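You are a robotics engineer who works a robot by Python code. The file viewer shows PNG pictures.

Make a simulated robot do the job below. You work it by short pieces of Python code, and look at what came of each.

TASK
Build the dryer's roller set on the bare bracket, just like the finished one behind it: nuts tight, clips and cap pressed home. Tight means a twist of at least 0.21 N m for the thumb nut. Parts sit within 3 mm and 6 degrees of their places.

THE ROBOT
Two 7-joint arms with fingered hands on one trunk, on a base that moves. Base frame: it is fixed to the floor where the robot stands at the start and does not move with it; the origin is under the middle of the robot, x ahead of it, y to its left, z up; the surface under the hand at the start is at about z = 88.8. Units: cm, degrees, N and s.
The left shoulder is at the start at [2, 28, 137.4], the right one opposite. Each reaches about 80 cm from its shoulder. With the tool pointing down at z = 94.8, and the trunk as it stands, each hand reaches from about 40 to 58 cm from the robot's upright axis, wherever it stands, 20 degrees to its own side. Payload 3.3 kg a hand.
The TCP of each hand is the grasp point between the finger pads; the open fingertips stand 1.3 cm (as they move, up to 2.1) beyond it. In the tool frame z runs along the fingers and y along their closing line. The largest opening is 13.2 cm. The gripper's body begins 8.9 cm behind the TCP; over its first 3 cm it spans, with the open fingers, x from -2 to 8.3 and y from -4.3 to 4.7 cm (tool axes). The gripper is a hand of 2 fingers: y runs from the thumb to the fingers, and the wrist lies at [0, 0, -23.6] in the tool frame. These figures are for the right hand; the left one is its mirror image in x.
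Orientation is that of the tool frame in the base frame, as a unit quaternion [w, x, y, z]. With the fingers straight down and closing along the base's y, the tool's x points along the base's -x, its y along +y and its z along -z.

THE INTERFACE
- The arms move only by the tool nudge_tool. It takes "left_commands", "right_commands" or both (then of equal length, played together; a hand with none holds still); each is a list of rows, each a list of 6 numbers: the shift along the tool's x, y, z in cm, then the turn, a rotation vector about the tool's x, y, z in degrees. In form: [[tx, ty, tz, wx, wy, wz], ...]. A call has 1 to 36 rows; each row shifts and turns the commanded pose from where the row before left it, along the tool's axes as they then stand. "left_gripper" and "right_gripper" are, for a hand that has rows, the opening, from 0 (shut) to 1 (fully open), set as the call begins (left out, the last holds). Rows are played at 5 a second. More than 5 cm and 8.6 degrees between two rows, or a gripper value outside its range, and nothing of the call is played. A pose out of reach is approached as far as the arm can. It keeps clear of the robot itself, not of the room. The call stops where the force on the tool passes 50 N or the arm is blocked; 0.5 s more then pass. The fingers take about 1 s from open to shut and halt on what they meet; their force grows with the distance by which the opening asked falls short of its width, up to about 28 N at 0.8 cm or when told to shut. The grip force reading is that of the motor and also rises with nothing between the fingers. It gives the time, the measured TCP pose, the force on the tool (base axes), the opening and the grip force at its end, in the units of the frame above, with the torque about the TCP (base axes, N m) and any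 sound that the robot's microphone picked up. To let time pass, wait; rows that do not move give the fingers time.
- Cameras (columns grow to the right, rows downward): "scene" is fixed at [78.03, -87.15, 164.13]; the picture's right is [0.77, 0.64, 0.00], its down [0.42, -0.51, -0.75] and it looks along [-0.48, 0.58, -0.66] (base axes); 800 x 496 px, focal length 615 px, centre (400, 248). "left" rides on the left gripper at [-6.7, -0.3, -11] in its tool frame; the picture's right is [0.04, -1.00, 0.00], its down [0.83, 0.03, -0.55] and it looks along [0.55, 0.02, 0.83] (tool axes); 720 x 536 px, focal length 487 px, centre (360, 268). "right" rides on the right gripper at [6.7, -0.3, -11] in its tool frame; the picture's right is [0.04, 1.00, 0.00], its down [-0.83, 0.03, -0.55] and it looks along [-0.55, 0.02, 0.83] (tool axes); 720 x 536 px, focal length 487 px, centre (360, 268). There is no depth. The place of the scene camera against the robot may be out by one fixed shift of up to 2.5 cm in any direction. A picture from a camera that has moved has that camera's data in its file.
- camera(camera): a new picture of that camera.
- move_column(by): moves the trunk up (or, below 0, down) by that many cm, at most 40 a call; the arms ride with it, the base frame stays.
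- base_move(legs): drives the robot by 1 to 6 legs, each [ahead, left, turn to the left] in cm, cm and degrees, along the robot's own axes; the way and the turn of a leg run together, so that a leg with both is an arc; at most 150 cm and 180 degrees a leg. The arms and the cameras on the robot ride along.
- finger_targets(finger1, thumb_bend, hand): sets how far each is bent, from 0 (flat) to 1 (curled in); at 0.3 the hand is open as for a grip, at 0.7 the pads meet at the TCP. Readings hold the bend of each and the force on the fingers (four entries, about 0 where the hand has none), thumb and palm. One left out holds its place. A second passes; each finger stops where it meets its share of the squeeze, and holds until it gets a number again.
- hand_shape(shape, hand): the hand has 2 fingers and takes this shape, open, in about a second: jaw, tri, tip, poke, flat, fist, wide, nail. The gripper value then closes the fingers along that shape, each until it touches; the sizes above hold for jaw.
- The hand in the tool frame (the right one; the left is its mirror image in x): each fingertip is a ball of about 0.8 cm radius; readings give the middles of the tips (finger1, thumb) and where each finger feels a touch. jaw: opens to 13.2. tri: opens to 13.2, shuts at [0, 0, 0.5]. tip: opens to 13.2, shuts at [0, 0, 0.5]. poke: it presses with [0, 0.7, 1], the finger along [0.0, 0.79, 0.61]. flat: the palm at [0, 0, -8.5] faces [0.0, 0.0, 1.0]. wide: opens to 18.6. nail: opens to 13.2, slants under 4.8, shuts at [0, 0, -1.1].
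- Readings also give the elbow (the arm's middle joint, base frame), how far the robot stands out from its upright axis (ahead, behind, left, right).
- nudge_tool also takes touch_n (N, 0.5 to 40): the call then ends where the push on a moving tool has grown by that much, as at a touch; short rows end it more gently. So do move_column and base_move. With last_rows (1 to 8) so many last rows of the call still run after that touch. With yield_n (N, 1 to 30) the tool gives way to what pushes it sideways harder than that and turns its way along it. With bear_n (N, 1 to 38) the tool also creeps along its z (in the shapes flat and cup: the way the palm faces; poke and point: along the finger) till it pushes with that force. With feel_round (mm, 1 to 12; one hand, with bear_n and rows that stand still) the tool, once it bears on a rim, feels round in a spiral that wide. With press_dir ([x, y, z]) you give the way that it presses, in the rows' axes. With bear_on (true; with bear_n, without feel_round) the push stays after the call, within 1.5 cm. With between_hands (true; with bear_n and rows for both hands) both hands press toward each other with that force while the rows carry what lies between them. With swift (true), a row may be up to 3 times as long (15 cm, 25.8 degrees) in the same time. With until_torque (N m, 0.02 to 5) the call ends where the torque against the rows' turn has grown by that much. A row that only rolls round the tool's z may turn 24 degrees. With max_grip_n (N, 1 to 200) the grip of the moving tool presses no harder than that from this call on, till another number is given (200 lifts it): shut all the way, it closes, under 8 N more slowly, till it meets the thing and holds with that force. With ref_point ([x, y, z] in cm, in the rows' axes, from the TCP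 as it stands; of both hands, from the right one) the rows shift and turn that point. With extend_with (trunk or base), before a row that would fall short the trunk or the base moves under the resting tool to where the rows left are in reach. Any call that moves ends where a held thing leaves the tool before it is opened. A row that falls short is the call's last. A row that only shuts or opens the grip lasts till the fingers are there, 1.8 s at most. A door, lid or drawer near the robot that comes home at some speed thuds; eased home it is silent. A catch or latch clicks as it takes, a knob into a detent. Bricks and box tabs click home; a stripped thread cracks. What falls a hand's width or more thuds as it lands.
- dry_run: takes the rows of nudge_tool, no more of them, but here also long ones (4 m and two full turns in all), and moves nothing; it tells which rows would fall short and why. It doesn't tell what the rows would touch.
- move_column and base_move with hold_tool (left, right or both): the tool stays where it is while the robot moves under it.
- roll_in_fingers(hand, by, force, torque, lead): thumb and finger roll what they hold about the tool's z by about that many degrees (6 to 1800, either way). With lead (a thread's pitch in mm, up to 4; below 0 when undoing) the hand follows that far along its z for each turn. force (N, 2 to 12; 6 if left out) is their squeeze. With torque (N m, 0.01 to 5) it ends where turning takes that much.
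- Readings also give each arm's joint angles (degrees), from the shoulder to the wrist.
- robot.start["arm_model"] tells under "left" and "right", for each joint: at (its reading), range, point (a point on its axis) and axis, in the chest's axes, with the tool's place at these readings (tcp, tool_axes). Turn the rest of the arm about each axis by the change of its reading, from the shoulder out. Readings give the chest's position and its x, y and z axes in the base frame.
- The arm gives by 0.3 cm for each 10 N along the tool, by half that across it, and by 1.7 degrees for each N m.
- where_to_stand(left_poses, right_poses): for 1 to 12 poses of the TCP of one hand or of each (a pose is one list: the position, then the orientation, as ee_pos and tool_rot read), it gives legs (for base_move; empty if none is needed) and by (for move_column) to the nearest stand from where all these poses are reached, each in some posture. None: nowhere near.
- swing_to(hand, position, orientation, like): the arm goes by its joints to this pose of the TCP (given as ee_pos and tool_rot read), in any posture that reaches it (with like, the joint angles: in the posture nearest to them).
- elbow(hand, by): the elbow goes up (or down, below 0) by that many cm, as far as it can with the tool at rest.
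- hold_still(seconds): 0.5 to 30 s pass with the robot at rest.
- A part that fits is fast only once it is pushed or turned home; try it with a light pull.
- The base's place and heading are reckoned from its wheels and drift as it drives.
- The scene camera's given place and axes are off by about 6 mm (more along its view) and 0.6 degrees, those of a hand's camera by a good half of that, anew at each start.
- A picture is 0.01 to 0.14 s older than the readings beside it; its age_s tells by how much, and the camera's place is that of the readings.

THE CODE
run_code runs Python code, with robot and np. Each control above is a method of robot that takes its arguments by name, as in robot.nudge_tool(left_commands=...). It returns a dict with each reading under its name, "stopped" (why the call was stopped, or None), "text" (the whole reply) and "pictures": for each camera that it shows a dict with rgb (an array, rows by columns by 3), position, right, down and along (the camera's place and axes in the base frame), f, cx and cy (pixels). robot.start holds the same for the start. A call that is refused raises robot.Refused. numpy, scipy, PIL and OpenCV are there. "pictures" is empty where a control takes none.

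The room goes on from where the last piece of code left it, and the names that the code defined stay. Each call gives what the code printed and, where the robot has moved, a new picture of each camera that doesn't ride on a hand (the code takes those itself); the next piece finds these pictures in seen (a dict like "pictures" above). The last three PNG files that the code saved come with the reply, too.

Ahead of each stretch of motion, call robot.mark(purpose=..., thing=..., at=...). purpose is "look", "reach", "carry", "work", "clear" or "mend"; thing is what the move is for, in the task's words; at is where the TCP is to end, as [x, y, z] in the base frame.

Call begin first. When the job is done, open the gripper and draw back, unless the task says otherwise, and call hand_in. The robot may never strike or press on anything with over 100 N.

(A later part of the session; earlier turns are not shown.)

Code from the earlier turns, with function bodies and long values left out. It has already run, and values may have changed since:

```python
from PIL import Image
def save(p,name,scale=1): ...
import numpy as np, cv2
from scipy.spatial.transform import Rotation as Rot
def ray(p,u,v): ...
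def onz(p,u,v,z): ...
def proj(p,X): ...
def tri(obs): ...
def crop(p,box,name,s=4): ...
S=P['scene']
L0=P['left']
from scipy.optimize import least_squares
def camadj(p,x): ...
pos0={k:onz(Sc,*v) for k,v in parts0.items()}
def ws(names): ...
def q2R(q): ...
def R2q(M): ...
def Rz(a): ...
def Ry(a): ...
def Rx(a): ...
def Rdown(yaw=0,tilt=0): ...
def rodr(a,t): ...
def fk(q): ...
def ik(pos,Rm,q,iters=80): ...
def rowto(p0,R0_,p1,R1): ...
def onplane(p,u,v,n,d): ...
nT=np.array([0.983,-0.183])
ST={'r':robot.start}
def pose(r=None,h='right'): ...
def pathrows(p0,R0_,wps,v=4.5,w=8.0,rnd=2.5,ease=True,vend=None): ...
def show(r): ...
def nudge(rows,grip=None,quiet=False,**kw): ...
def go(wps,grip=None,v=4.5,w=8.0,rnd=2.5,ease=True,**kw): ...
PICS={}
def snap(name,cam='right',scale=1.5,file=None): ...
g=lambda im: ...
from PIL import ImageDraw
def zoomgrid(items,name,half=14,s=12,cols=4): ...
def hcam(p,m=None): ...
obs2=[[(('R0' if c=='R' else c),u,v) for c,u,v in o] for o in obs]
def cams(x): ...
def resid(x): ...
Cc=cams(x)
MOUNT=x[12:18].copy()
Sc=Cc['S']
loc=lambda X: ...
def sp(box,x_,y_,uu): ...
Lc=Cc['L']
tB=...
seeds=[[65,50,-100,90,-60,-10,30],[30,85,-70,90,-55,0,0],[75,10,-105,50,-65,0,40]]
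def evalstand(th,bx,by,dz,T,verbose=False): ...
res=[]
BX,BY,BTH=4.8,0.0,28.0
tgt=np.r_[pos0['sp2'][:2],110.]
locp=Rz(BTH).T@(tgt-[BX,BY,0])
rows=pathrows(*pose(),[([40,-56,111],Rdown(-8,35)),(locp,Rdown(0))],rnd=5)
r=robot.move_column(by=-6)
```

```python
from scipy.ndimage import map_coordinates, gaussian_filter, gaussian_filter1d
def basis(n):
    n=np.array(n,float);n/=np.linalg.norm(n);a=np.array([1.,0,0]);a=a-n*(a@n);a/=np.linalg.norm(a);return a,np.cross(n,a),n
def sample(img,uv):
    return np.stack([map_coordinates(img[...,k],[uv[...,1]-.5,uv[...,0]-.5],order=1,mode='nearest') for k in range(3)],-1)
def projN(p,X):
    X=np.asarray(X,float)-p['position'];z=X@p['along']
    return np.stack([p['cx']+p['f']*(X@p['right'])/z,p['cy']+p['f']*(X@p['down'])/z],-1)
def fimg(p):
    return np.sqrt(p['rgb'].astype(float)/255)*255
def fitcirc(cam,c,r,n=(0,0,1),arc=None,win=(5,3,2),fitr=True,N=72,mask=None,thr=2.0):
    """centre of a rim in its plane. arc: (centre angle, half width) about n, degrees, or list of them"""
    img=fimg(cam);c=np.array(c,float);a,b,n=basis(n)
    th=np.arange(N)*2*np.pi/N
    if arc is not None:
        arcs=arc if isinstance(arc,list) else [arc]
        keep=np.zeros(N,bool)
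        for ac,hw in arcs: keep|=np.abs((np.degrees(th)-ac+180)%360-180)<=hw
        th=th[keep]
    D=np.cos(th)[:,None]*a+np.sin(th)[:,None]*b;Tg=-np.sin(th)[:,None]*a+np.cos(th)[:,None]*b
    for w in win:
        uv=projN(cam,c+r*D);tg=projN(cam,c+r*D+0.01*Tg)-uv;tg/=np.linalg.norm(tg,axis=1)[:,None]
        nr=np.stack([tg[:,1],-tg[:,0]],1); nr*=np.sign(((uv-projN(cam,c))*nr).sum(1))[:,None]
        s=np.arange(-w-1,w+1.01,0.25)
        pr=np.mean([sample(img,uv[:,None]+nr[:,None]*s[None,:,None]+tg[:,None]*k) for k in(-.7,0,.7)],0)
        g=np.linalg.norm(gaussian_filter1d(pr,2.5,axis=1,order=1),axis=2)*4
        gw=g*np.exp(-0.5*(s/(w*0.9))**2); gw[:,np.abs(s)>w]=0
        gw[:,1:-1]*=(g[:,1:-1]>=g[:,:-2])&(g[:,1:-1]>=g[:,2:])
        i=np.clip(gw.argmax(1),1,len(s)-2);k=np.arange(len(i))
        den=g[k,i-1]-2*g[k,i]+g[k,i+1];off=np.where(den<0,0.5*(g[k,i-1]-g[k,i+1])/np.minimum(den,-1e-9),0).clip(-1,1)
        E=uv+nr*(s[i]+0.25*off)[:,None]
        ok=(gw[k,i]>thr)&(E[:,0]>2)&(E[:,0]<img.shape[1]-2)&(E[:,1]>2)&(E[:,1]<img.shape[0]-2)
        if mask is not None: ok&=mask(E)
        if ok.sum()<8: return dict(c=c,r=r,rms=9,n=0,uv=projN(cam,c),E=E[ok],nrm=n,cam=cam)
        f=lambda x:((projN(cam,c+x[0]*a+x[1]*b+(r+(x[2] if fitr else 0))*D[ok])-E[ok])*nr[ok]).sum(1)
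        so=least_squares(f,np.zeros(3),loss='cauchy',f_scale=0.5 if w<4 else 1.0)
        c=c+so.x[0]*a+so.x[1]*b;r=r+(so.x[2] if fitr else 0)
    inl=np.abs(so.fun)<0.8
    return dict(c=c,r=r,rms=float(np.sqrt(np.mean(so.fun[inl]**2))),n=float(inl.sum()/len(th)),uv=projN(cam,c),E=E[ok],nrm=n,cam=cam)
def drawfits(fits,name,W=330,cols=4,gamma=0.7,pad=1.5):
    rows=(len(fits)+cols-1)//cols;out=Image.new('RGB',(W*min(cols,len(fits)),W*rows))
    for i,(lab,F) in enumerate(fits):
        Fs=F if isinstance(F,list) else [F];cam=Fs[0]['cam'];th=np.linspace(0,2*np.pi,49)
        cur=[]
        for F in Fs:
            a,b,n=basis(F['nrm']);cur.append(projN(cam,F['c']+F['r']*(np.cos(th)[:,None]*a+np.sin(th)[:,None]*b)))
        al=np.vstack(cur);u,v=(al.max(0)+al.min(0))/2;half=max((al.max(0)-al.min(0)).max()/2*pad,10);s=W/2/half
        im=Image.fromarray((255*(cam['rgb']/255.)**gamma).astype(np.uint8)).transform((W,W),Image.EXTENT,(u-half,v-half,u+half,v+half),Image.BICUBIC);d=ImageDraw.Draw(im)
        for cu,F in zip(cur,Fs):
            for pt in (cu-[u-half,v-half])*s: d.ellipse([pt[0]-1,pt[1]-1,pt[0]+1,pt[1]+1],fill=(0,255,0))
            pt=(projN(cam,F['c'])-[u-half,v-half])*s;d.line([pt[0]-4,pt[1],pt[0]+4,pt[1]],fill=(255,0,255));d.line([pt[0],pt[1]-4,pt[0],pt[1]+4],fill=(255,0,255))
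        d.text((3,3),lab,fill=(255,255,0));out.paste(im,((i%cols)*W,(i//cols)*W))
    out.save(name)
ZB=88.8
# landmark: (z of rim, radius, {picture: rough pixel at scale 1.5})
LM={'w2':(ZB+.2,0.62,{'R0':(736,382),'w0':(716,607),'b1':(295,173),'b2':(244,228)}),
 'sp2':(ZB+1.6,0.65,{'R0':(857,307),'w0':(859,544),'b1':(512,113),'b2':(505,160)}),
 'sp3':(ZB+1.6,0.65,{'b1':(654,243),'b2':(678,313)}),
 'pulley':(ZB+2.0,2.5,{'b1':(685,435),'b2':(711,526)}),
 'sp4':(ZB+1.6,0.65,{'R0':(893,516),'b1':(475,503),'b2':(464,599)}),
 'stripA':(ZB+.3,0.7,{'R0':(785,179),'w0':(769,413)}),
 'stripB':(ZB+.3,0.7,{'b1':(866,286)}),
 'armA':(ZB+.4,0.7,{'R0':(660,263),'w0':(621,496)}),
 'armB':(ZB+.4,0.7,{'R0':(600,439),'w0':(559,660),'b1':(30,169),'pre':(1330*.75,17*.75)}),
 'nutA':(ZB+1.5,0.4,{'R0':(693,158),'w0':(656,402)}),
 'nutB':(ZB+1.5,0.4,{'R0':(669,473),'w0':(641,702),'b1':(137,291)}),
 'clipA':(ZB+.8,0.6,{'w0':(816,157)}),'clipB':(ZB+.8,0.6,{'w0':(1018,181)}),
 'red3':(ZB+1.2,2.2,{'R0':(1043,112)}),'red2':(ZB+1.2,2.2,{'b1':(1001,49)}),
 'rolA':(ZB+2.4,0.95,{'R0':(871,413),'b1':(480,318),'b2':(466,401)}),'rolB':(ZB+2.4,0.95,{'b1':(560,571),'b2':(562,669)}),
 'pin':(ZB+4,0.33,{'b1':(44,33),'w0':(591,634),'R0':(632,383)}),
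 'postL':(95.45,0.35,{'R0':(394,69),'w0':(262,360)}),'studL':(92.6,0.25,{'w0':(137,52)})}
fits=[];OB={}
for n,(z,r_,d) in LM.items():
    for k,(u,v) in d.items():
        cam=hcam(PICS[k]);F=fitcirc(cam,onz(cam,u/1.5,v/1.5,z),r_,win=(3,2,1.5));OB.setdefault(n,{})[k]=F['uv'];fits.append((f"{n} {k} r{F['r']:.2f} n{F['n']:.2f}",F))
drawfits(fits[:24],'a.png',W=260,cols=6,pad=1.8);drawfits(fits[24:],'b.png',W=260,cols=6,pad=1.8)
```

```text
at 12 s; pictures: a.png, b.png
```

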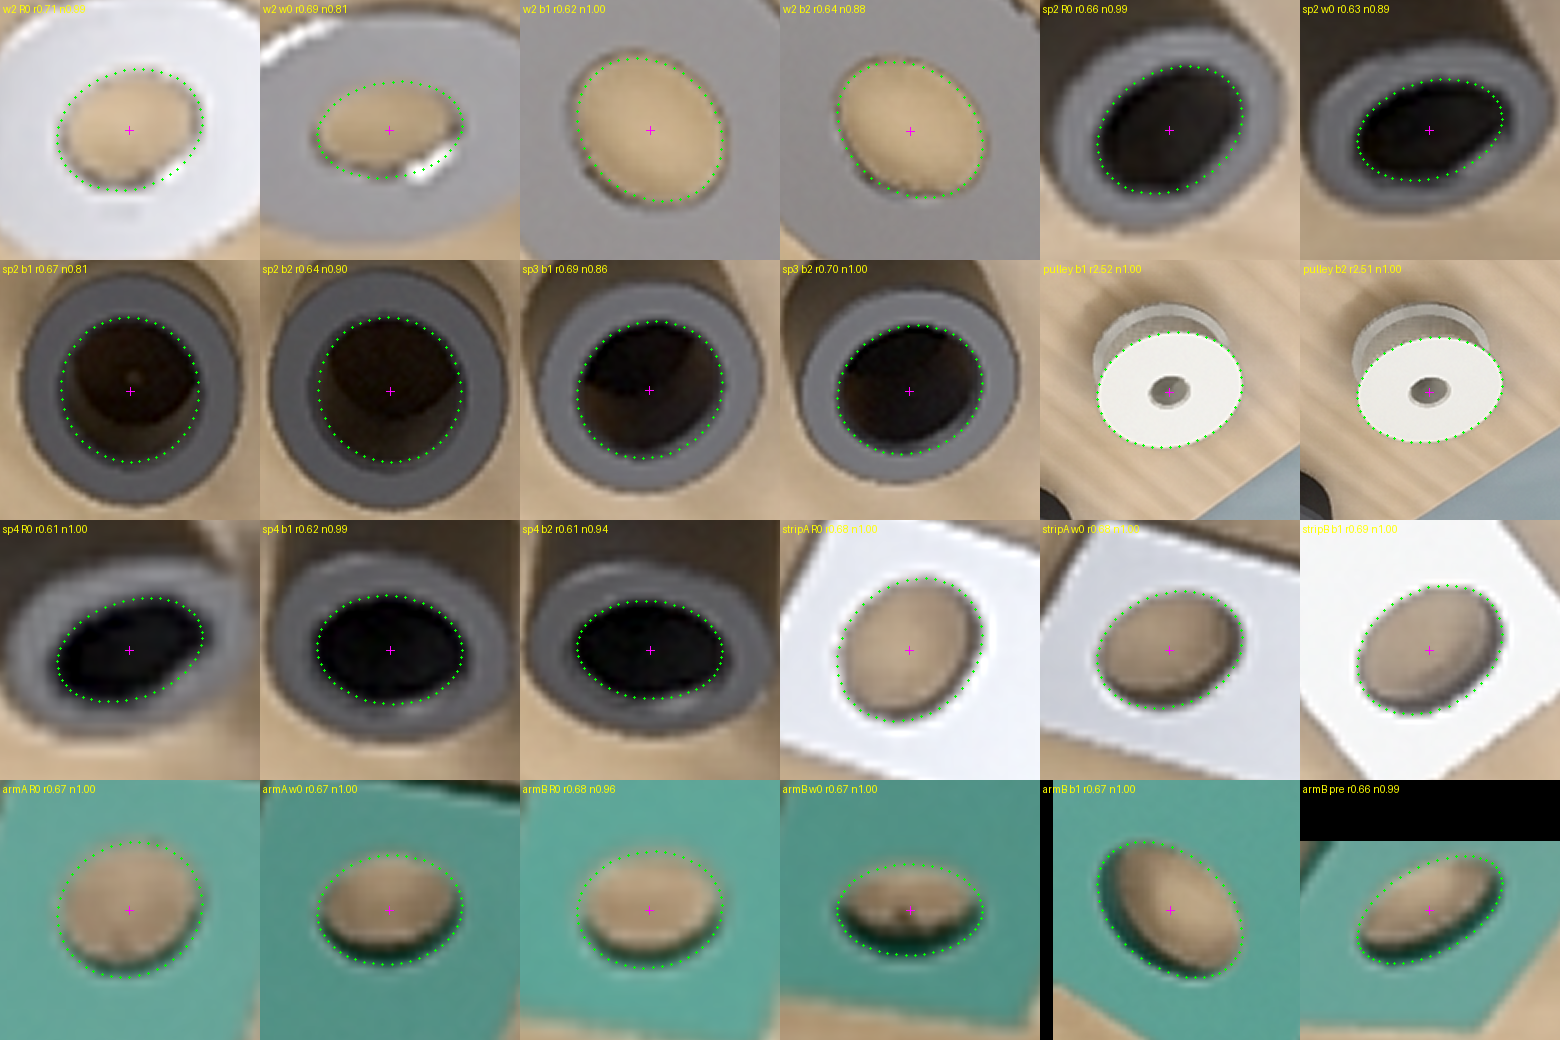

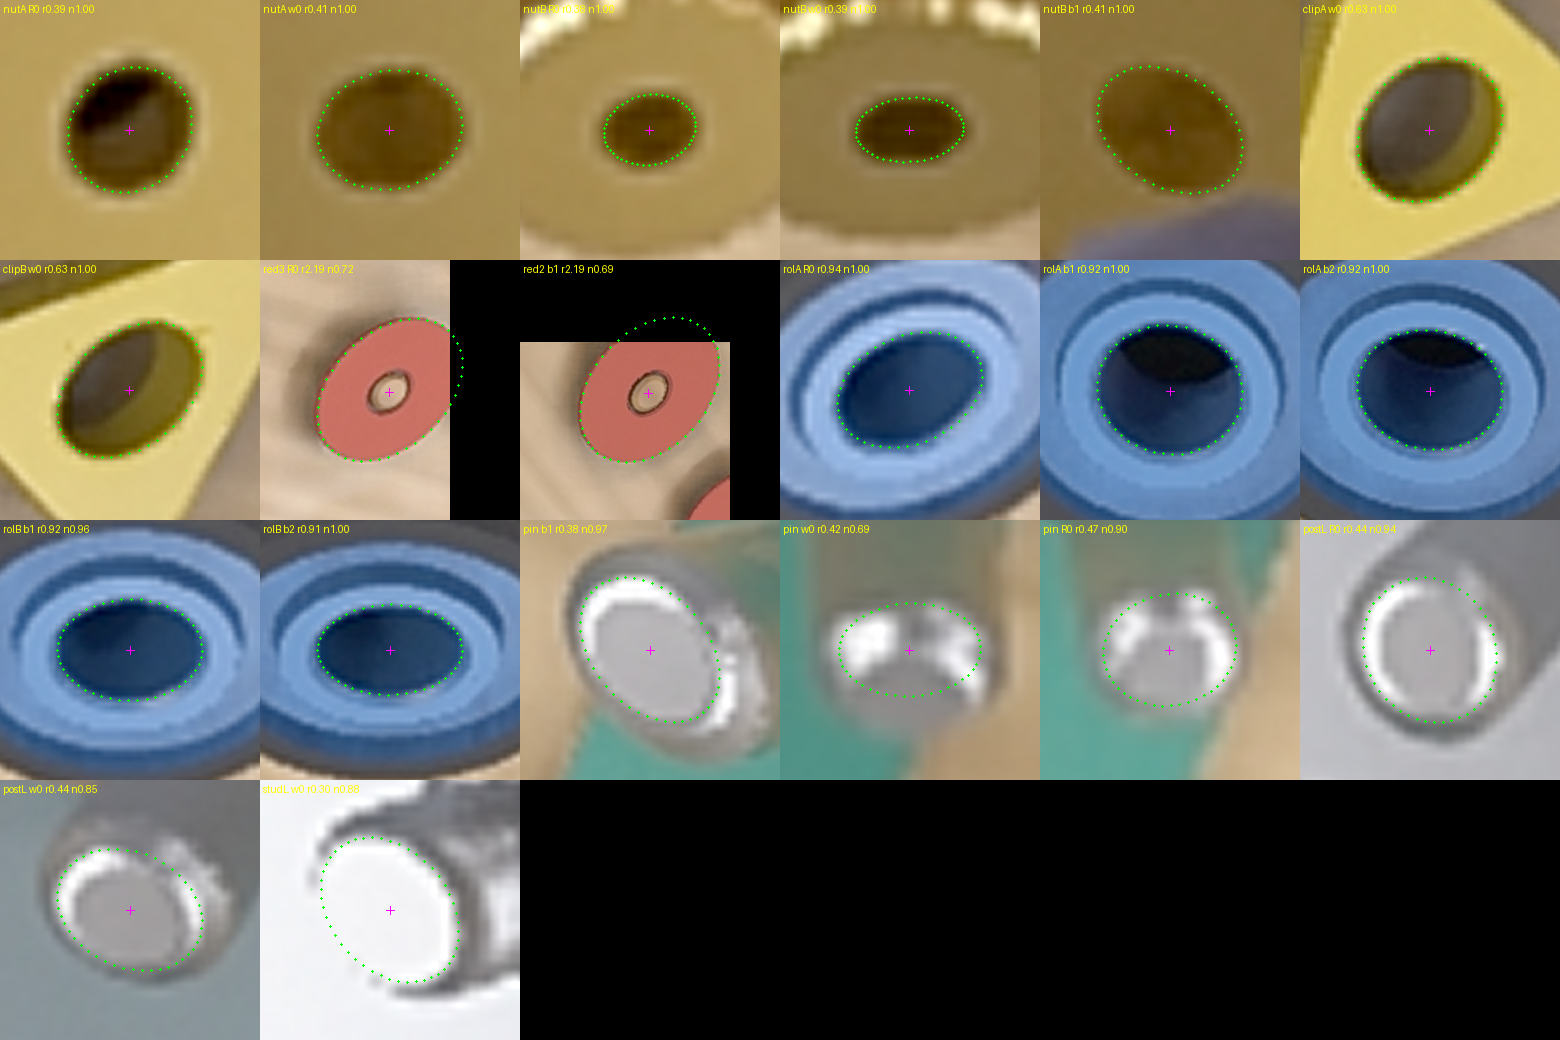

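```python
for n in('pin','postL','studL'): OB.pop(n,None)
PICS['S']=S;PICS['L']=L0
SO={'w2':(509.7,352),'stripA':(438,309),'armA':(441.7,348.5),'armB':(507.5,406),'nutA':(411.3,321),'nutB':(541,386.7),'clipA':(379.2,278.5),'clipB':(410.5,256.5),'red3':(461.7,255.7),'red2':(488,239.7),'pulley':(580,279),'stripB':(538,255),'rolA':(545.5,313.5),'rolB':(636.5,308)}
fits=[]
for n,uv in SO.items():
    z,r_,_=LM[n];F=fitcirc(Sc,onz(Sc,*uv,z),r_,win=(2,1.5,1.5),fitr=False);OB[n]['S']=F['uv'];fits.append((n,F))
OB['sL']={k:np.array((u,v)) for k,u,v in obs2[8]};OB['bfr']={k:np.array((u,v)) for k,u,v in obs2[2]};OB['sR']={k:np.array((u,v)) for k,u,v in obs2[-2]}
OB['bfr']['w0']=np.array([487.5,715])/1.5
OB['sC']={'S':np.array([260.7,415.4]),'R0':np.array([185,19])/1.5,'w0':np.array([21,255.5])/1.5}
OB['sA']={'S':np.array([297.8,325.4]),'w0':np.array([366.5,49])/1.5}
OB['bfl']={'S':np.array([679.8,322.3]),'b1':np.array([555.5,630])/1.5,'b2':np.array([558,720.5])/1.5}
FR={'R0':0,'pre':0,'side':0,'w0':0,'b1':1,'b2':1}
def shiftcam(q,f):
    Rm=Rz(f[2]);q=dict(q);c0=np.array([35,-35,0.]);q['position']=Rm@(q['position']-c0)+c0+[f[0],f[1],0]
    for k in('right','down','along'): q[k]=Rm@q[k]
    return q
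def bundle(OB,FR,ref,zpri={},verbose=True,sig=0.4):
    names=[n for n in OB if len(OB[n])>=2 or n in zpri];pics=[k for k in FR];frames=sorted(set(FR.values())-{ref})
    def unpack(x):
        m=x[:6];sc=x[6:12];i=12;fo={ref:np.zeros(3)}
        for f in frames: fo[f]=x[i:i+3];i+=3
        Cc={'S':camadj(S,sc)};pn=x[i:i+6*len(pics)].reshape(-1,6);i+=6*len(pics)
        for k,e in zip(pics,pn): Cc[k]=shiftcam(camadj(hcam(PICS[k],m),e),fo[FR[k]])
        return m,sc,fo,Cc,pn,x[i:].reshape(-1,3)
    x0=np.r_[MOUNT,-0.05,1.66,-0.87,0.66,0.06,-0.16,np.zeros(3*len(frames)+6*len(pics))]
    Cc=unpack(np.r_[x0,0,0,0])[3]
    X0=[(tri([(Cc[k],*uv) for k,uv in OB[n].items()])[0] if n not in zpri else onz(Cc[list(OB[n])[0]],*list(OB[n].values())[0],zpri[n][0])) for n in names]
    by={k:([i for i,n in enumerate(names) if k in OB[n]],np.array([OB[n][k] for n in names if k in OB[n]])) for k in pics+['S']}
    def f(x):
        m,sc,fo,Cc,pn,X=unpack(x);r=[m[:3]/0.35,m[3:]/0.3,sc[:3]/1.5,sc[3:]/0.5,(pn/[.025,.025,.025,.07,.07,.07]).ravel()]
        for fr in frames:r.append(fo[fr]/1.0)
        for k,(idx,uv) in by.items():
            if idx:r.append(((projN(Cc[k],X[idx])-uv)/sig).ravel())
        r.append([(X[names.index(n)][2]-z)/s for n,(z,s) in zpri.items()])
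        return np.concatenate(r)
    so=least_squares(f,np.r_[x0,np.ravel(X0)],loss='soft_l1');m,sc,fo,Cc,pn,X=unpack(so.x)
    sd=np.sqrt(np.diag(np.linalg.inv(so.jac.T@so.jac)))
    if verbose:
        print('mount',m,'+-',sd[:6],'scene',sc,'frames',fo,'cost',round(so.cost,1));print('pose noise',np.abs(pn).max(0))
        for n,Xn in zip(names,X): print(n,Xn,{k:round(float(np.linalg.norm(projN(Cc[k],Xn)-uv)),1) for k,uv in OB[n].items()})
    return m,Cc,dict(zip(names,X)),fo
MOUNT,CB,XB,fo=bundle(OB,FR,1)
Sc=CB['S']
print(ST['r']['right_fingertips'])
```

```text
mount [ 0.22 -0.09 -0.57  0.42 -0.08  0.09] +- [0.15 0.35 0.14 0.18 0.15 0.18] scene [-0.47  1.5  -0.66  0.22  0.15 -0.76] frames {1: array([0., 0., 0.]), 0: array([-0.23, -0.12, -0.29])} cost 18.3
pose noise [0.05 0.01 0.01 0.08 0.12 0.08]
w2 [ 52.64 -27.59  88.97] {'R0': 0.3, 'w0': 0.0, 'b1': 0.2, 'b2': 0.1, 'S': 0.2}
sp2 [ 46.14 -21.53  90.34] {'R0': 0.2, 'w0': 0.2, 'b1': 0.3, 'b2': 0.3}
sp3 [ 47.7  -14.25  90.09] {'b1': 0.1, 'b2': 0.0}
pulley [54.33 -7.93 90.72] {'b1': 0.2, 'b2': 0.1, 'S': 0.1}
sp4 [ 63.13 -14.18  90.44] {'R0': 0.1, 'b1': 0.0, 'b2': 0.1}
stripA [ 38.85 -27.4   89.17] {'R0': 0.1, 'w0': 0.0, 'S': 0.1}
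stripB [44.98 -5.18 89.08] {'b1': 0.0, 'S': 0.1}
armA [ 44.25 -33.88  89.2 ] {'R0': 0.1, 'w0': 0.1, 'S': 0.1}
armB [ 57.61 -36.47  89.19] {'R0': 0.2, 'w0': 0.1, 'b1': 0.0, 'pre': 0.1, 'S': 0.2}
nutA [ 37.6  -33.05  90.32] {'R0': 0.1, 'w0': 0.1, 'S': 0.1}
nutB [ 59.91 -31.31  90.31] {'R0': 0.2, 'w0': 0.1, 'b1': 0.0, 'S': 0.1}
clipA [ 26.84 -28.24  89.56] {'w0': 0.0, 'S': 0.1}
clipB [ 27.54 -20.36  89.53] {'w0': 0.0, 'S': 0.1}
red3 [ 34.66 -14.63  89.72] {'R0': 0.1, 'S': 0.2}
red2 [35.99 -7.91 89.69] {'b1': 0.0, 'S': 0.0}
rolA [ 53.7  -18.85  90.9 ] {'R0': 0.3, 'b1': 0.2, 'b2': 0.3, 'S': 0.2}
rolB [64.6  -8.46 90.87] {'b1': 0.1, 'b2': 0.1, 'S': 0.1}
sL [ 53.68 -50.55 100.55] {'S': 0.1, 'R0': 0.1, 'pre': 0.1, 'side': 0.0}
bfr [ 63.77 -40.93  88.91] {'S': 0.1, 'R0': 0.1, 'pre': 0.0, 'w0': 0.0}
sR [ 48.77 -76.2  100.57] {'pre': 0.1, 'side': 0.1}
sC [ 31.79 -59.53  89.7 ] {'S': 0.3, 'R0': 0.4, 'w0': 0.4}
sA [ 23.7  -44.7   89.65] {'S': 0.2, 'w0': 0.1}
bfl [70.82 -4.93 88.83] {'S': 0.2, 'b1': 0.2, 'b2': 0.3}
[[-0.07, 7.36, 0.5], [0.04, -7.39, 0.44]]
at 12 s; pictures: none, as the robot has not moved
```

```python
def toolcam(p,m=None):
    q=hcam(p,m);t,Rt=p['tcp'];q=dict(q);q['position']=Rt.T@(q['position']-t)
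    for k in('right','down','along'): q[k]=Rt.T@q[k]
    return q
tc=toolcam(PICS['b2']);print(tc['position'],tc['along'],toolcam(PICS['b2'],np.zeros(6))['position'],toolcam(PICS['w0'],np.zeros(6))['position'])
fits=[]
for m in(np.zeros(6),MOUNT):
  tc=toolcam(PICS['b2'],m)
  for tp in ST['r']['right_fingertips']:
    tp=np.array(tp);n=tp-tc['position'];fits.append(('tip',dict(c=tp,r=0.8,nrm=n/np.linalg.norm(n),cam=tc)))
drawfits(fits,'a.png',W=400,pad=2,gamma=0.5)
```

```text
[  6.91  -0.34 -11.33] [-0.55  0.02  0.83] [  6.69  -0.25 -10.77] [  6.63  -0.29 -11.  ]
at 12 s; pictures: a.png
```

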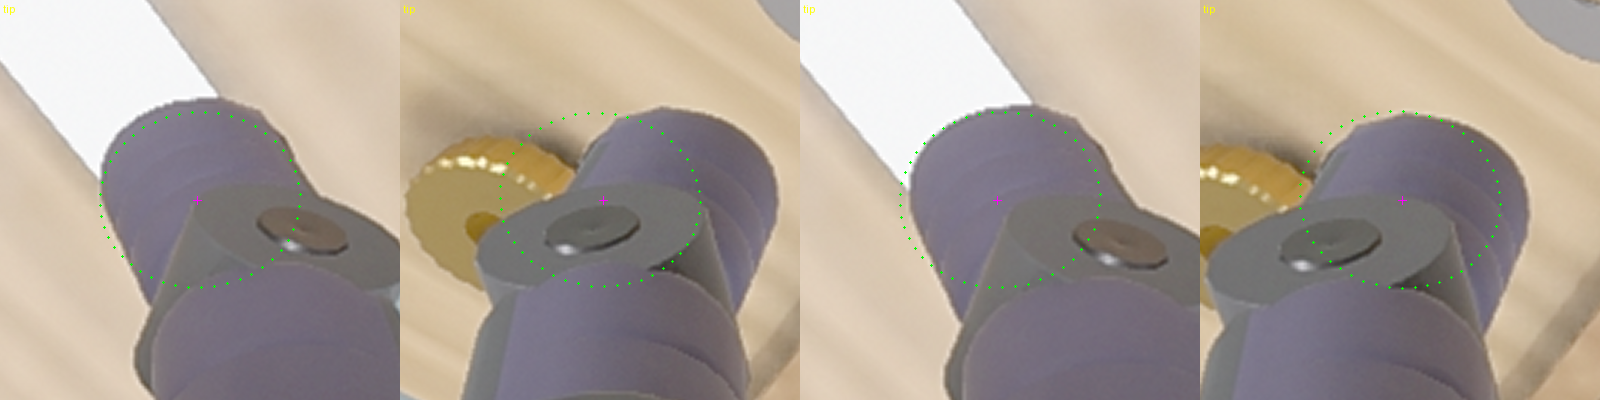

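```python
r=robot.camera(camera='right');print(r.keys())
for k in FR:
    t=toolcam(PICS[k],np.zeros(6));print(k,np.round(t['position'],3).tolist(),np.round(t['right'],4).tolist(),np.round(t['along'],4).tolist())
p=r['pictures']['right'];print(p['position'],PICS['b2']['position'],p['along'].tolist(),PICS['b2']['along'].tolist())
print(ST['r']['text'])
```

```text
dict_keys(['stopped', 'text', 'taken', 'pictures'])
R0 [6.79, -0.238, -10.92] [0.0408, 0.9992, -0.0] [-0.5514, 0.0224, 0.8339]
pre [6.749, -0.425, -10.958] [0.0403, 0.9991, 0.0005] [-0.5523, 0.0218, 0.8333]
side [6.684, -0.268, -11.02] [0.0414, 0.9991, 0.001] [-0.5516, 0.022, 0.8339]
w0 [6.634, -0.285, -10.999] [0.0398, 0.9992, -0.0001] [-0.5526, 0.0222, 0.8332]
b1 [6.54, -0.292, -10.889] [0.0412, 0.9991, 0.0019] [-0.5524, 0.0211, 0.8332]
b2 [6.693, -0.251, -10.769] [0.042, 0.9991, 0.0002] [-0.5531, 0.0231, 0.8327]
[ 40.45 -23.31 110.89] [ 40.45 -23.31 110.89] [0.4828, 0.2805, -0.8295] [0.4828, 0.2805, -0.8295]
time: 12.2
left_ee_pos: [26.69, 33.57, 111.72]
left_tool_rot: [-0.001, -0.243, 0.97, 0.001]
left_force: [-0.5, -0.1, 0.7]
left_wrist_torque: [-0.02, -0.01, 0.01]
left_width: 13.18
left_grasp_force: 0.0
left_shape: jaw
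left_bend: [0.3, 0.3]
left_finger forces: [0.0, 0.0, 0.0, 0.0, 0.1, 0.0]
left_fingertips: [[0.0, 7.37, 0.48], [-0.01, -7.48, 0.5]]
left_joint angles: [115.7, 25.1, -98.3, 112.9, -83.5, 22.1, -92.6]
left_elbow: [11.02, 47.5, 143.16]
right_ee_pos: [46.31, -19.94, 100.16]
right_tool_rot: [0.003, -0.241, 0.97, 0.0]
right_force: [-0.3, 0.2, 0.7]
right_wrist_torque: [0.0, -0.04, -0.01]
right_width: 13.19
right_grasp_force: 0.1
right_shape: jaw
right_bend: [0.3, 0.3]
right_finger forces: [0.0, 0.0, 0.1, 0.0, 0.1, 0.0]
right_fingertips: [[-0.07, 7.36, 0.5], [0.04, -7.39, 0.44]]
right_joint angles: [100.1, 69.4, -104.3, 132.8, -83.7, -1.5, 63.1]
right_elbow: [43.44, -39.89, 133.18]
trunk travel left (down, up): [-59.6, 16.4]
robot x, y, heading: [4.59, 1.08, 27.9]
stands out: [43.7, 29.9, 43.5, 60.9]
chest position: [5.42, 1.22, 131.54]
chest axes: [[0.8826, 0.4701, -0.0081], [-0.4701, 0.8826, 0.0011], [0.0077, 0.0028, 1.0]]
at 12 s; pictures: none, as the robot has not moved
```

```python
CP=np.array([6.7,-0.3,-11.0])
CA=np.mean([[toolcam(PICS[k],np.zeros(6))[a] for a in('right','down','along')] for k in FR],0);U_,_,V_=np.linalg.svd(CA);CA=U_@V_
print(np.round(CA,4).tolist())
def campose(p):
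    M=np.array([p['right'],p['down'],p['along']]);U_,_,V_=np.linalg.svd(M.T@CA);Rt=U_@V_
    return np.array(p['position'])-Rt@CP,Rt
keep={k:PICS[k] for k in FR}
m0=MOUNT.copy()
m,_,_,_=bundle(OB,FR,1,verbose=False)
import io,contextlib
def head(f):
    b=io.StringIO()
    with contextlib.redirect_stdout(b): f()
    print('\n'.join(b.getvalue().split('\n')[:2]))
for a in(0,0.5,1):
    for k in FR:
        q=dict(keep[k]);t,Rt=q['tcp'];q['position']=(1-a)*np.array(keep[k]['position'])+a*(t+Rt@CP);PICS[k]=q
    print(a);head(lambda:bundle(OB,FR,1))
PICS.update(keep)
print(campose(PICS['b2'])[0])
```

```text
[[0.0409, 0.9992, 0.0006], [-0.8327, 0.0344, -0.5527], [-0.5522, 0.0221, 0.8334]]
0
mount [ 0.22 -0.09 -0.57  0.42 -0.08  0.09] +- [0.15 0.35 0.14 0.18 0.15 0.18] scene [-0.47  1.5  -0.66  0.22  0.15 -0.76] frames {1: array([0., 0., 0.]), 0: array([-0.23, -0.12, -0.29])} cost 18.3
pose noise [0.05 0.01 0.01 0.08 0.12 0.08]
0.5
mount [ 0.16 -0.15 -0.54  0.38 -0.09  0.08] +- [0.14 0.37 0.13 0.15 0.13 0.16] scene [-0.46  1.44 -0.69  0.27  0.11 -0.74] frames {1: array([0., 0., 0.]), 0: array([-0.25, -0.1 , -0.3 ])} cost 11.3
pose noise [0.03 0.   0.   0.07 0.1  0.03]
1
mount [ 0.11 -0.23 -0.5   0.35 -0.12  0.06] +- [0.14 0.42 0.13 0.14 0.12 0.15] scene [-0.44  1.34 -0.71  0.33  0.06 -0.72] frames {1: array([0., 0., 0.]), 0: array([-0.24, -0.09, -0.32])} cost 8.7
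pose noise [0.01 0.   0.01 0.04 0.05 0.04]
[ 46.3  -19.88  99.94]
at 12 s; pictures: none, as the robot has not moved
```

```python
def hcam(p,m=None):
    m=MOUNT if m is None else m
    if 'Rt' not in p: p['Rt']=Rot.from_matrix(np.array([p['tcp'][1],campose(p)[1]])).mean().as_matrix()
    t=p['tcp'][0];Rt=p['Rt'];q=dict(p)
    q['position']=t+Rt@(CP+m[:3]);M=Rt@Rot.from_rotvec(np.radians(m[3:6])).as_matrix()@CA.T
    q['right'],q['down'],q['along']=M[:,0],M[:,1],M[:,2]
    return q
def toolcam(p,m=None):
    m=MOUNT if m is None else m;q=dict(p);q['position']=CP+m[:3];M=Rot.from_rotvec(np.radians(m[3:6])).as_matrix()@CA.T
    q['right'],q['down'],q['along']=M[:,0],M[:,1],M[:,2]
    return q
with contextlib.redirect_stdout(io.StringIO()) as b: MOUNT,CB,XB,fo=bundle(OB,FR,1)
print(b.getvalue()[:700]);Sc=CB['S']
c=XB['sp2']
go([([c[0],c[1],93.6],Rdown(28))],grip=0.33,v=2.5)
print(ST['r']['right_fingertips'])
p=snap('sp2h');cam=hcam(p)
F=fitcirc(cam,[c[0],c[1],90.35],0.66,win=(6,3,2));F2=fitcirc(cam,F['c'],1.07,arc=(28,100));print(F['c'],F['r'],F2['c'],F2['r'])
drawfits([('sp2',[F,F2])],'a.png',W=500)
```

```text
mount [ 0.12 -0.19 -0.5   0.35 -0.11  0.06] +- [0.14 0.39 0.13 0.14 0.12 0.15] scene [-0.52  1.35 -0.66  0.3   0.04 -0.75] frames {1: array([0., 0., 0.]), 0: array([-0.27, -0.1 , -0.36])} cost 8.4
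pose noise [0.01 0.01 0.01 0.03 0.03 0.03]
w2 [ 52.72 -27.67  89.03] {'R0': 0.2, 'w0': 0.1, 'b1': 0.3, 'b2': 0.2, 'S': 0.1}
sp2 [ 46.22 -21.6   90.38] {'R0': 0.2, 'w0': 0.3, 'b1': 0.2, 'b2': 0.3}
sp3 [ 47.72 -14.38  90.34] {'b1': 0.0, 'b2': 0.0}
pulley [54.4  -8.   90.82] {'b1': 0.1, 'b2': 0.0, 'S': 0.1}
sp4 [ 63.24 -14.23  90.48] {'R0': 0.0, 'b1': 0.1, 'b2': 0.1}
stripA [ 38.95 -27.46  89.17] {'R0': 0.0, 'w0': 0.1, 'S': 0.1}
stripB [45.05 -5.22 89.11] {'b1': 0.1, 'S': 0.2}
armA [ 44.34 -33.95  89.
t 13.6 stop None p [ 46.5  -21.42  93.51] yaw 28.0 zax [0.003, 0.003, -1.0] F [-0.4, 0.4, 0.4] M [0.0, 0.02, 0.02] w 5.82 g 0.1 q [92, 70, -116, 125, -70, -13, 53]
   >> right joints allow a turn about the tool's z of: [120.0, -220.0]
[[0.03, 3.13, 0.56], [-0.01, -4.18, 0.52]]
[ 46.35 -21.48  90.35] 0.656044118657573 [ 46.39 -21.48  90.35] 1.0928193990763118
at 14 s; pictures: scene, sp2h.png, a.png
```

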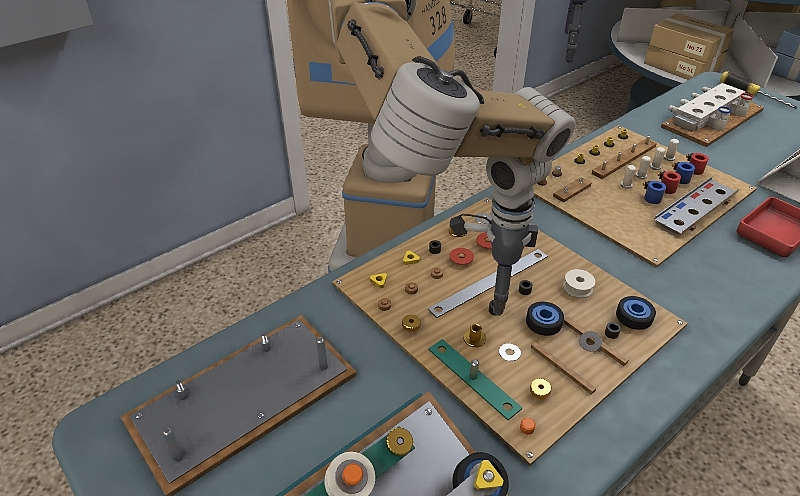

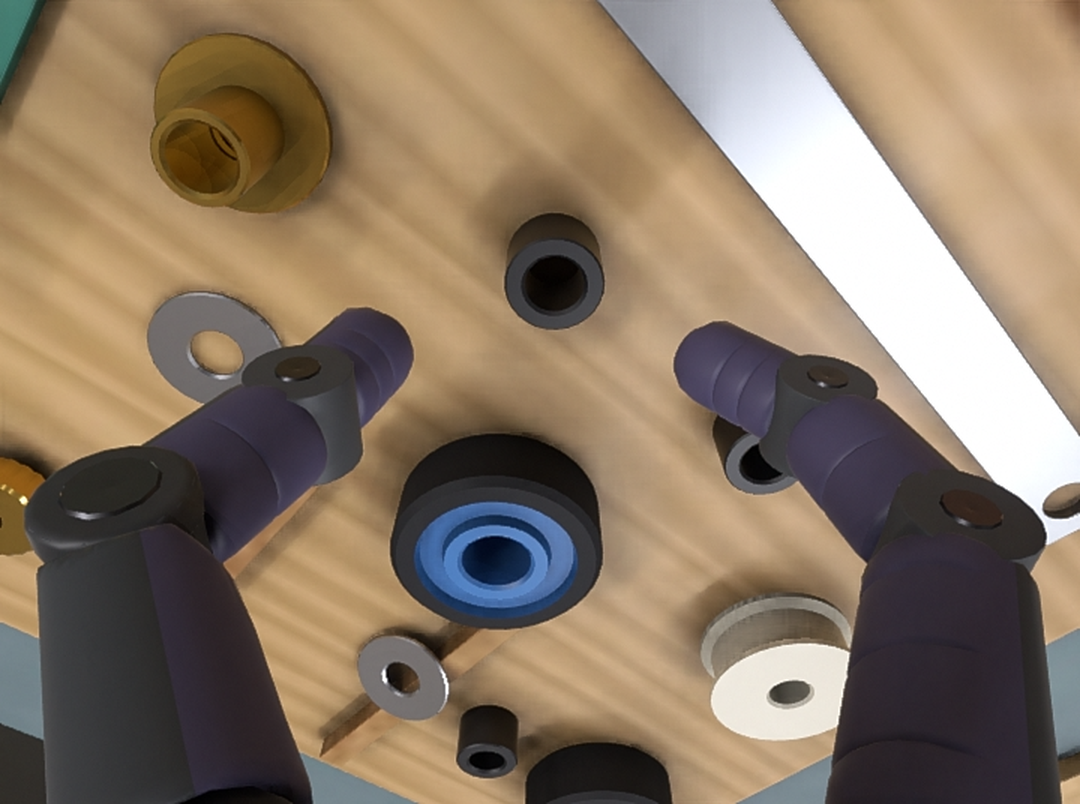

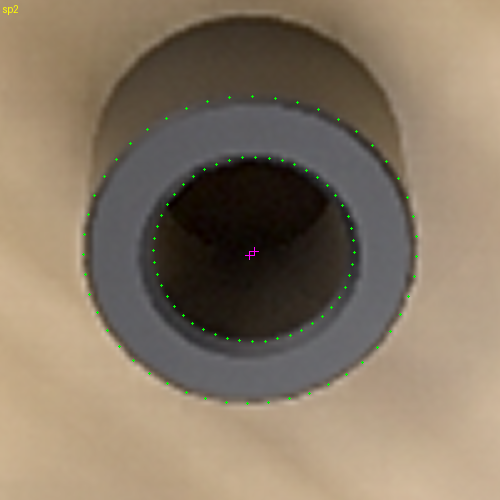

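```python
p=snap('sp2h2');print(campose(p)[0],pose()[0]);cam=hcam(p)
F2=fitcirc(cam,F2['c'],1.09,arc=(28,110));t,Rt=pose();print(F2['c'],F2['r'],Rt.T@(F2['c']-t))
Fw=fitcirc(cam,XB['w2'],1.65,arc=(-90,80),win=(6,3,2));print(Fw['c'],Fw['r'])
Fr=fitcirc(cam,XB['rolA'],0.92,win=(6,3,2));print(Fr['c'],Fr['r'],XB['rolA'])
Fp=fitcirc(cam,XB['sp4'],0.62,win=(6,3,2));print(Fp['c'],Fp['r'],XB['sp4'])
```

```text
[ 46.3  -21.44  93.46] [ 46.5  -21.42  93.51]
[ 46.39 -21.49  90.35] 1.0941714426732263 [ 0.14 -0.01  3.16]
[ 52.85 -27.56  89.03] 1.6876723858822333
[ 53.91 -18.82  90.97] 0.9330670460464097 [ 53.78 -18.92  90.97]
[ 63.37 -14.14  90.48] 0.6022687747091413 [ 63.24 -14.23  90.48]
at 14 s; pictures: sp2h2.png
```

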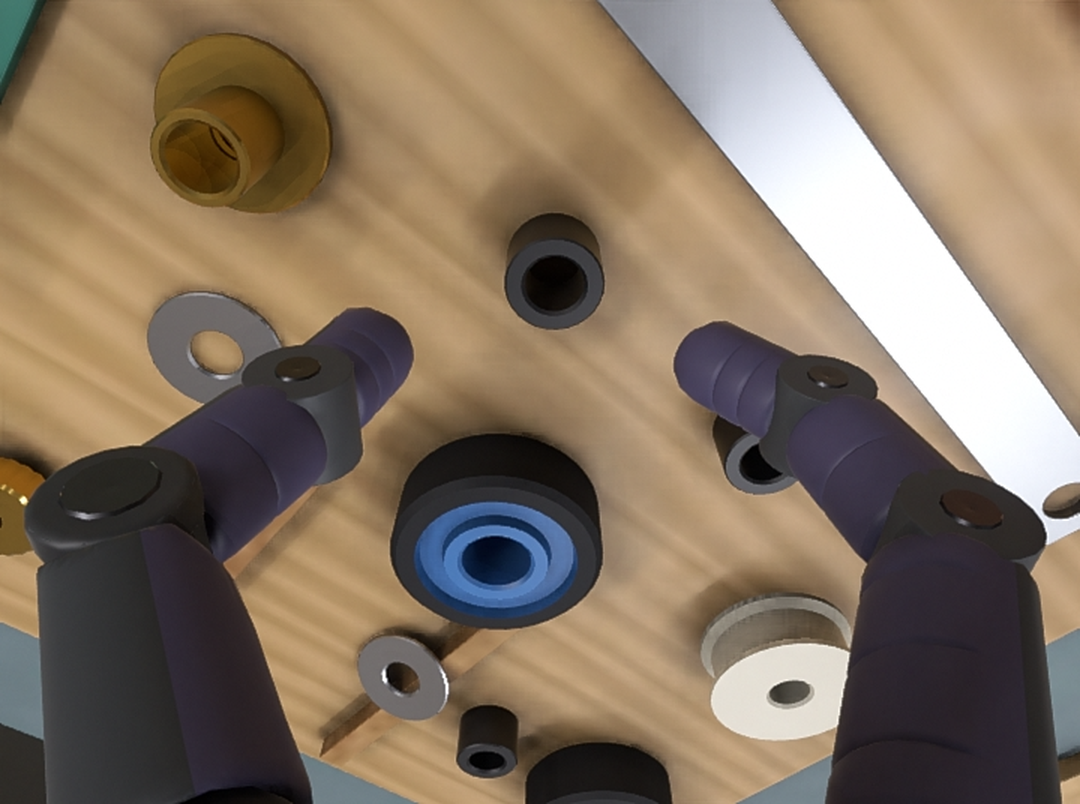

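```python
def rel(d,n=None,step=1.5):
    d=np.array(list(d)+[0]*(6-len(d)),float);n=n or max(1,int(np.ceil(np.linalg.norm(d[:3])/step)));return [list(d/n)]*n
Z6=[0.]*6
nudge([[0.14,0.19,1.2,0,0,0],[0,0,1.3,0,0,0],[0,0,0.62,0,0,0]])
r=nudge([Z6],grip=0,max_grip_n=12);print(r['right_fingertips'],r['right_finger forces'])
p=snap('sp2g');tc=toolcam(p)
F=fitcirc(tc,[0,-0.2,0],0.68,n=(0,0,-1),win=(10,5,3,2));F2=fitcirc(tc,F['c'],1.09,n=(0,0,-1),arc=[(0,50),(180,50)]);print(F['c'],F['r'],F2['c'],F2['r'])
drawfits([('sp2',[F,F2])],'a.png',W=600,pad=2.5)
```

```text
t 14.8 stop None p [ 46.01 -21.53  90.31] yaw 28.0 zax [0.002, 0.0, -1.0] F [0.5, 0.5, -0.7] M [0.01, 0.05, 0.0] w 4.44 g 0.1 q [87, 68, -116, 122, -65, -16, 51]
   >> right joints allow a turn about the tool's z of: [120.0, -220.0]
t 16.3 stop None p [ 46.02 -21.51  90.35] yaw 28.0 zax [0.003, 0.003, -1.0] F [-0.4, 0.8, -0.9] M [-0.01, -0.02, -0.03] w 1.93 g 12.0 q [87, 68, -116, 122, -65, -16, 51]
   >> right joints allow a turn about the tool's z of: [120.0, -220.0]
[[0.02, 1.75, 0.42], [0.01, -1.53, 0.34]] [7.5, 0.0, 0.1, 0.1, 7.7, 0.0]
[-0.07 -0.16  0.  ] 0.687974034807111 [-0.08 -0.32  0.  ] 1.0204221524736694
at 16 s; pictures: scene, sp2g.png, a.png
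```

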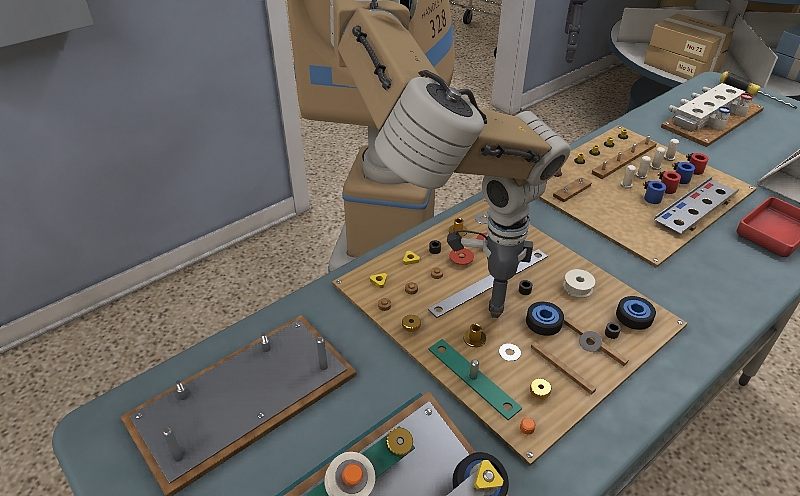

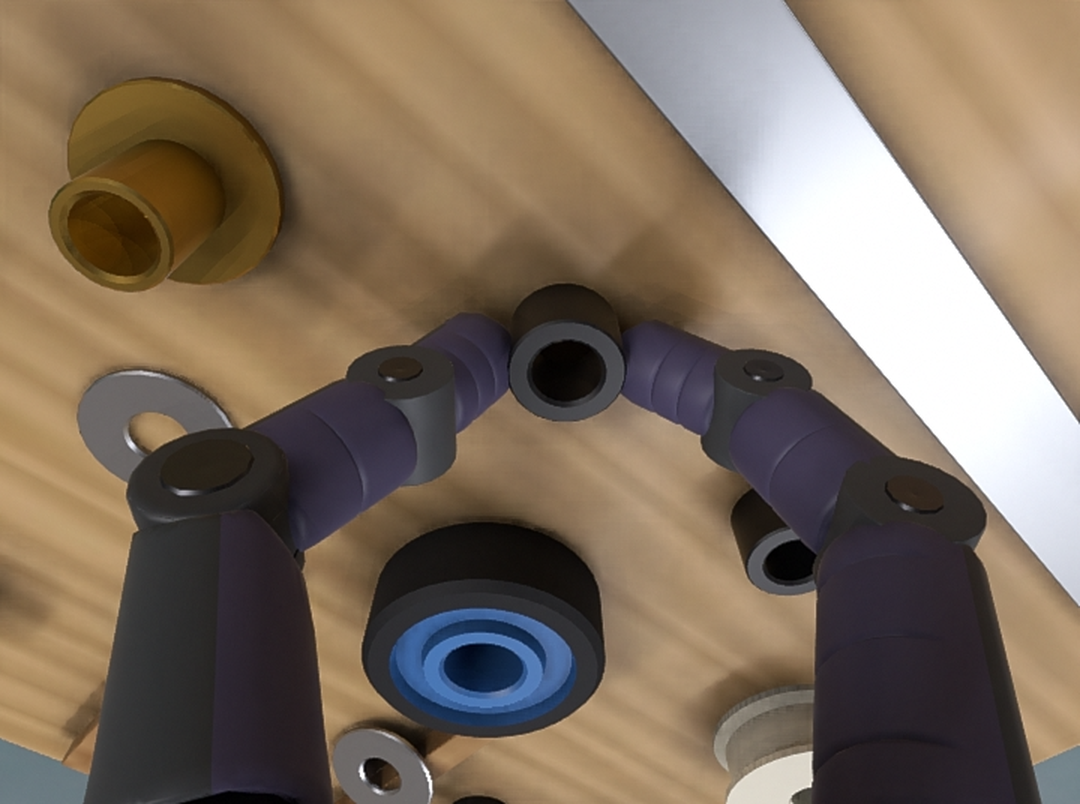

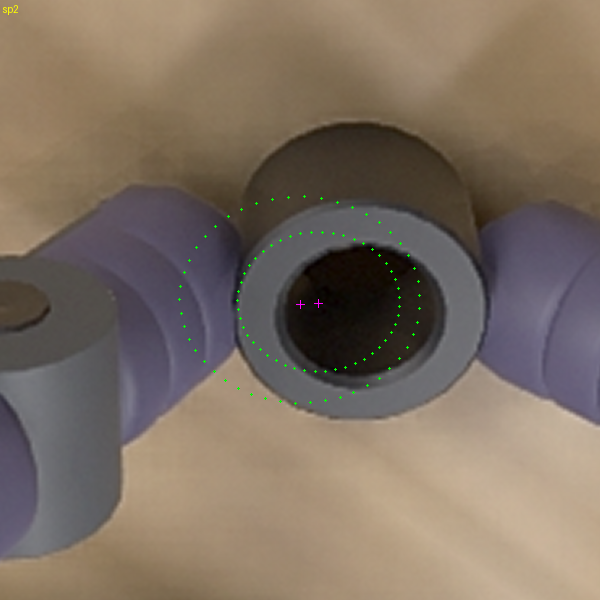

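```python
def findc(cam,c,rs,n=(0,0,1),R=0.6,step=0.04,arc=None,cap=14):
    """coarse search of the centre; rs: list of radii or (radius, offset along n, arc)"""
    img=gaussian_filter(fimg(cam),(0.8,0.8,0));gy,gx=np.gradient(img,axis=(0,1));a,b,n=basis(n);c=np.array(c,float)
    gs=np.arange(-R,R+1e-6,step);G=np.array([(i,j) for i in gs for j in gs]);Cs=c+G[:,:1]*a+G[:,1:]*b;sc=np.zeros(len(G))
    for e in rs:
        r,dz,ar=(e,0,arc) if np.isscalar(e) else e
        th=np.arange(48)*2*np.pi/48
        if ar is not None:
            keep=np.zeros(48,bool)
            for ac,hw in (ar if isinstance(ar,list) else [ar]): keep|=np.abs((np.degrees(th)-ac+180)%360-180)<=hw
            th=th[keep]
        D=np.cos(th)[:,None]*a+np.sin(th)[:,None]*b;Tg=-np.sin(th)[:,None]*a+np.cos(th)[:,None]*b
        tg=projN(cam,c+dz*n+r*D+.01*Tg)-projN(cam,c+dz*n+r*D);tg/=np.linalg.norm(tg,axis=1)[:,None]
        uv=projN(cam,Cs[:,None]+dz*n+r*D[None])
        g=np.linalg.norm(sample(gx,uv)*tg[None,:,1:]-sample(gy,uv)*tg[None,:,:1],axis=2)
        sc+=np.minimum(g,cap).sum(1)
    return Cs[sc.argmax()]
UP=(0,0,-1)  # in the tool frame; angle 0 = toward the camera, 180 = far side
def held(p,zt,rs,c0=(0,0),R=0.6,arc=None):
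    tc=toolcam(p);c=findc(tc,[c0[0],c0[1],zt],rs,n=UP,R=R,arc=arc);out=[]
    for e in rs:
        r,dz,ar=(e,0,arc) if np.isscalar(e) else e
        F=fitcirc(tc,c+dz*np.array(UP),r,n=UP,arc=ar,win=(3,2,1.5));out.append(F);print('  held rim',F['c'],'r %.3f n %.2f'%(F['r'],F['n']))
    return out
def seen_at(p,c,rs,R=0.6,arc=None,cam=None):
    cam=cam or hcam(p);c=findc(cam,c,rs,R=R,arc=arc);out=[]
    for e in rs:
        r,dz,ar=(e,0,arc) if np.isscalar(e) else e
        F=fitcirc(cam,c+[0,0,dz],r,arc=ar,win=(3,2,1.5));out.append(F)
    return out
p=PICS['sp2g']
Fs=held(p,0.0,[1.09,(1.09,-1.55,(0,70))])
fits=[('held',Fs)]
for k in('sp2h2','sp2g'):
    p=PICS[k];print(k,p['tcp'][0],campose(p)[0])
    for n,rs,ar in(('rolA',[0.92],None),('w2',[1.68],(-120,70)),('sp4',[0.62],None)):
        if k=='sp2g' and n=='sp4':continue
        F=seen_at(p,XB[n],rs,arc=ar)[0];fits.append((k+n,F));print('  ',n,F['c']-XB[n],round(F['r'],2))
drawfits(fits,'a.png',W=400,cols=3)
```

```text
held rim [-0.2   0.19  0.  ] r 1.081 n 0.82
  held rim [-0.2   0.19  1.55] r 1.110 n 1.00
sp2h2 [ 46.5  -21.42  93.51] [ 46.3  -21.44  93.46]
   rolA [0.13 0.1  0.  ] 0.93
   w2 [0.12 0.1  0.  ] 1.67
   sp4 [0.12 0.09 0.  ] 0.6
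sp2g [ 46.02 -21.51  90.35] [ 46.09 -21.51  90.3 ]
   rolA [-0.02  0.04  0.  ] 0.93
   w2 [-0.03  0.04  0.  ] 1.7
at 16 s; pictures: a.png
```

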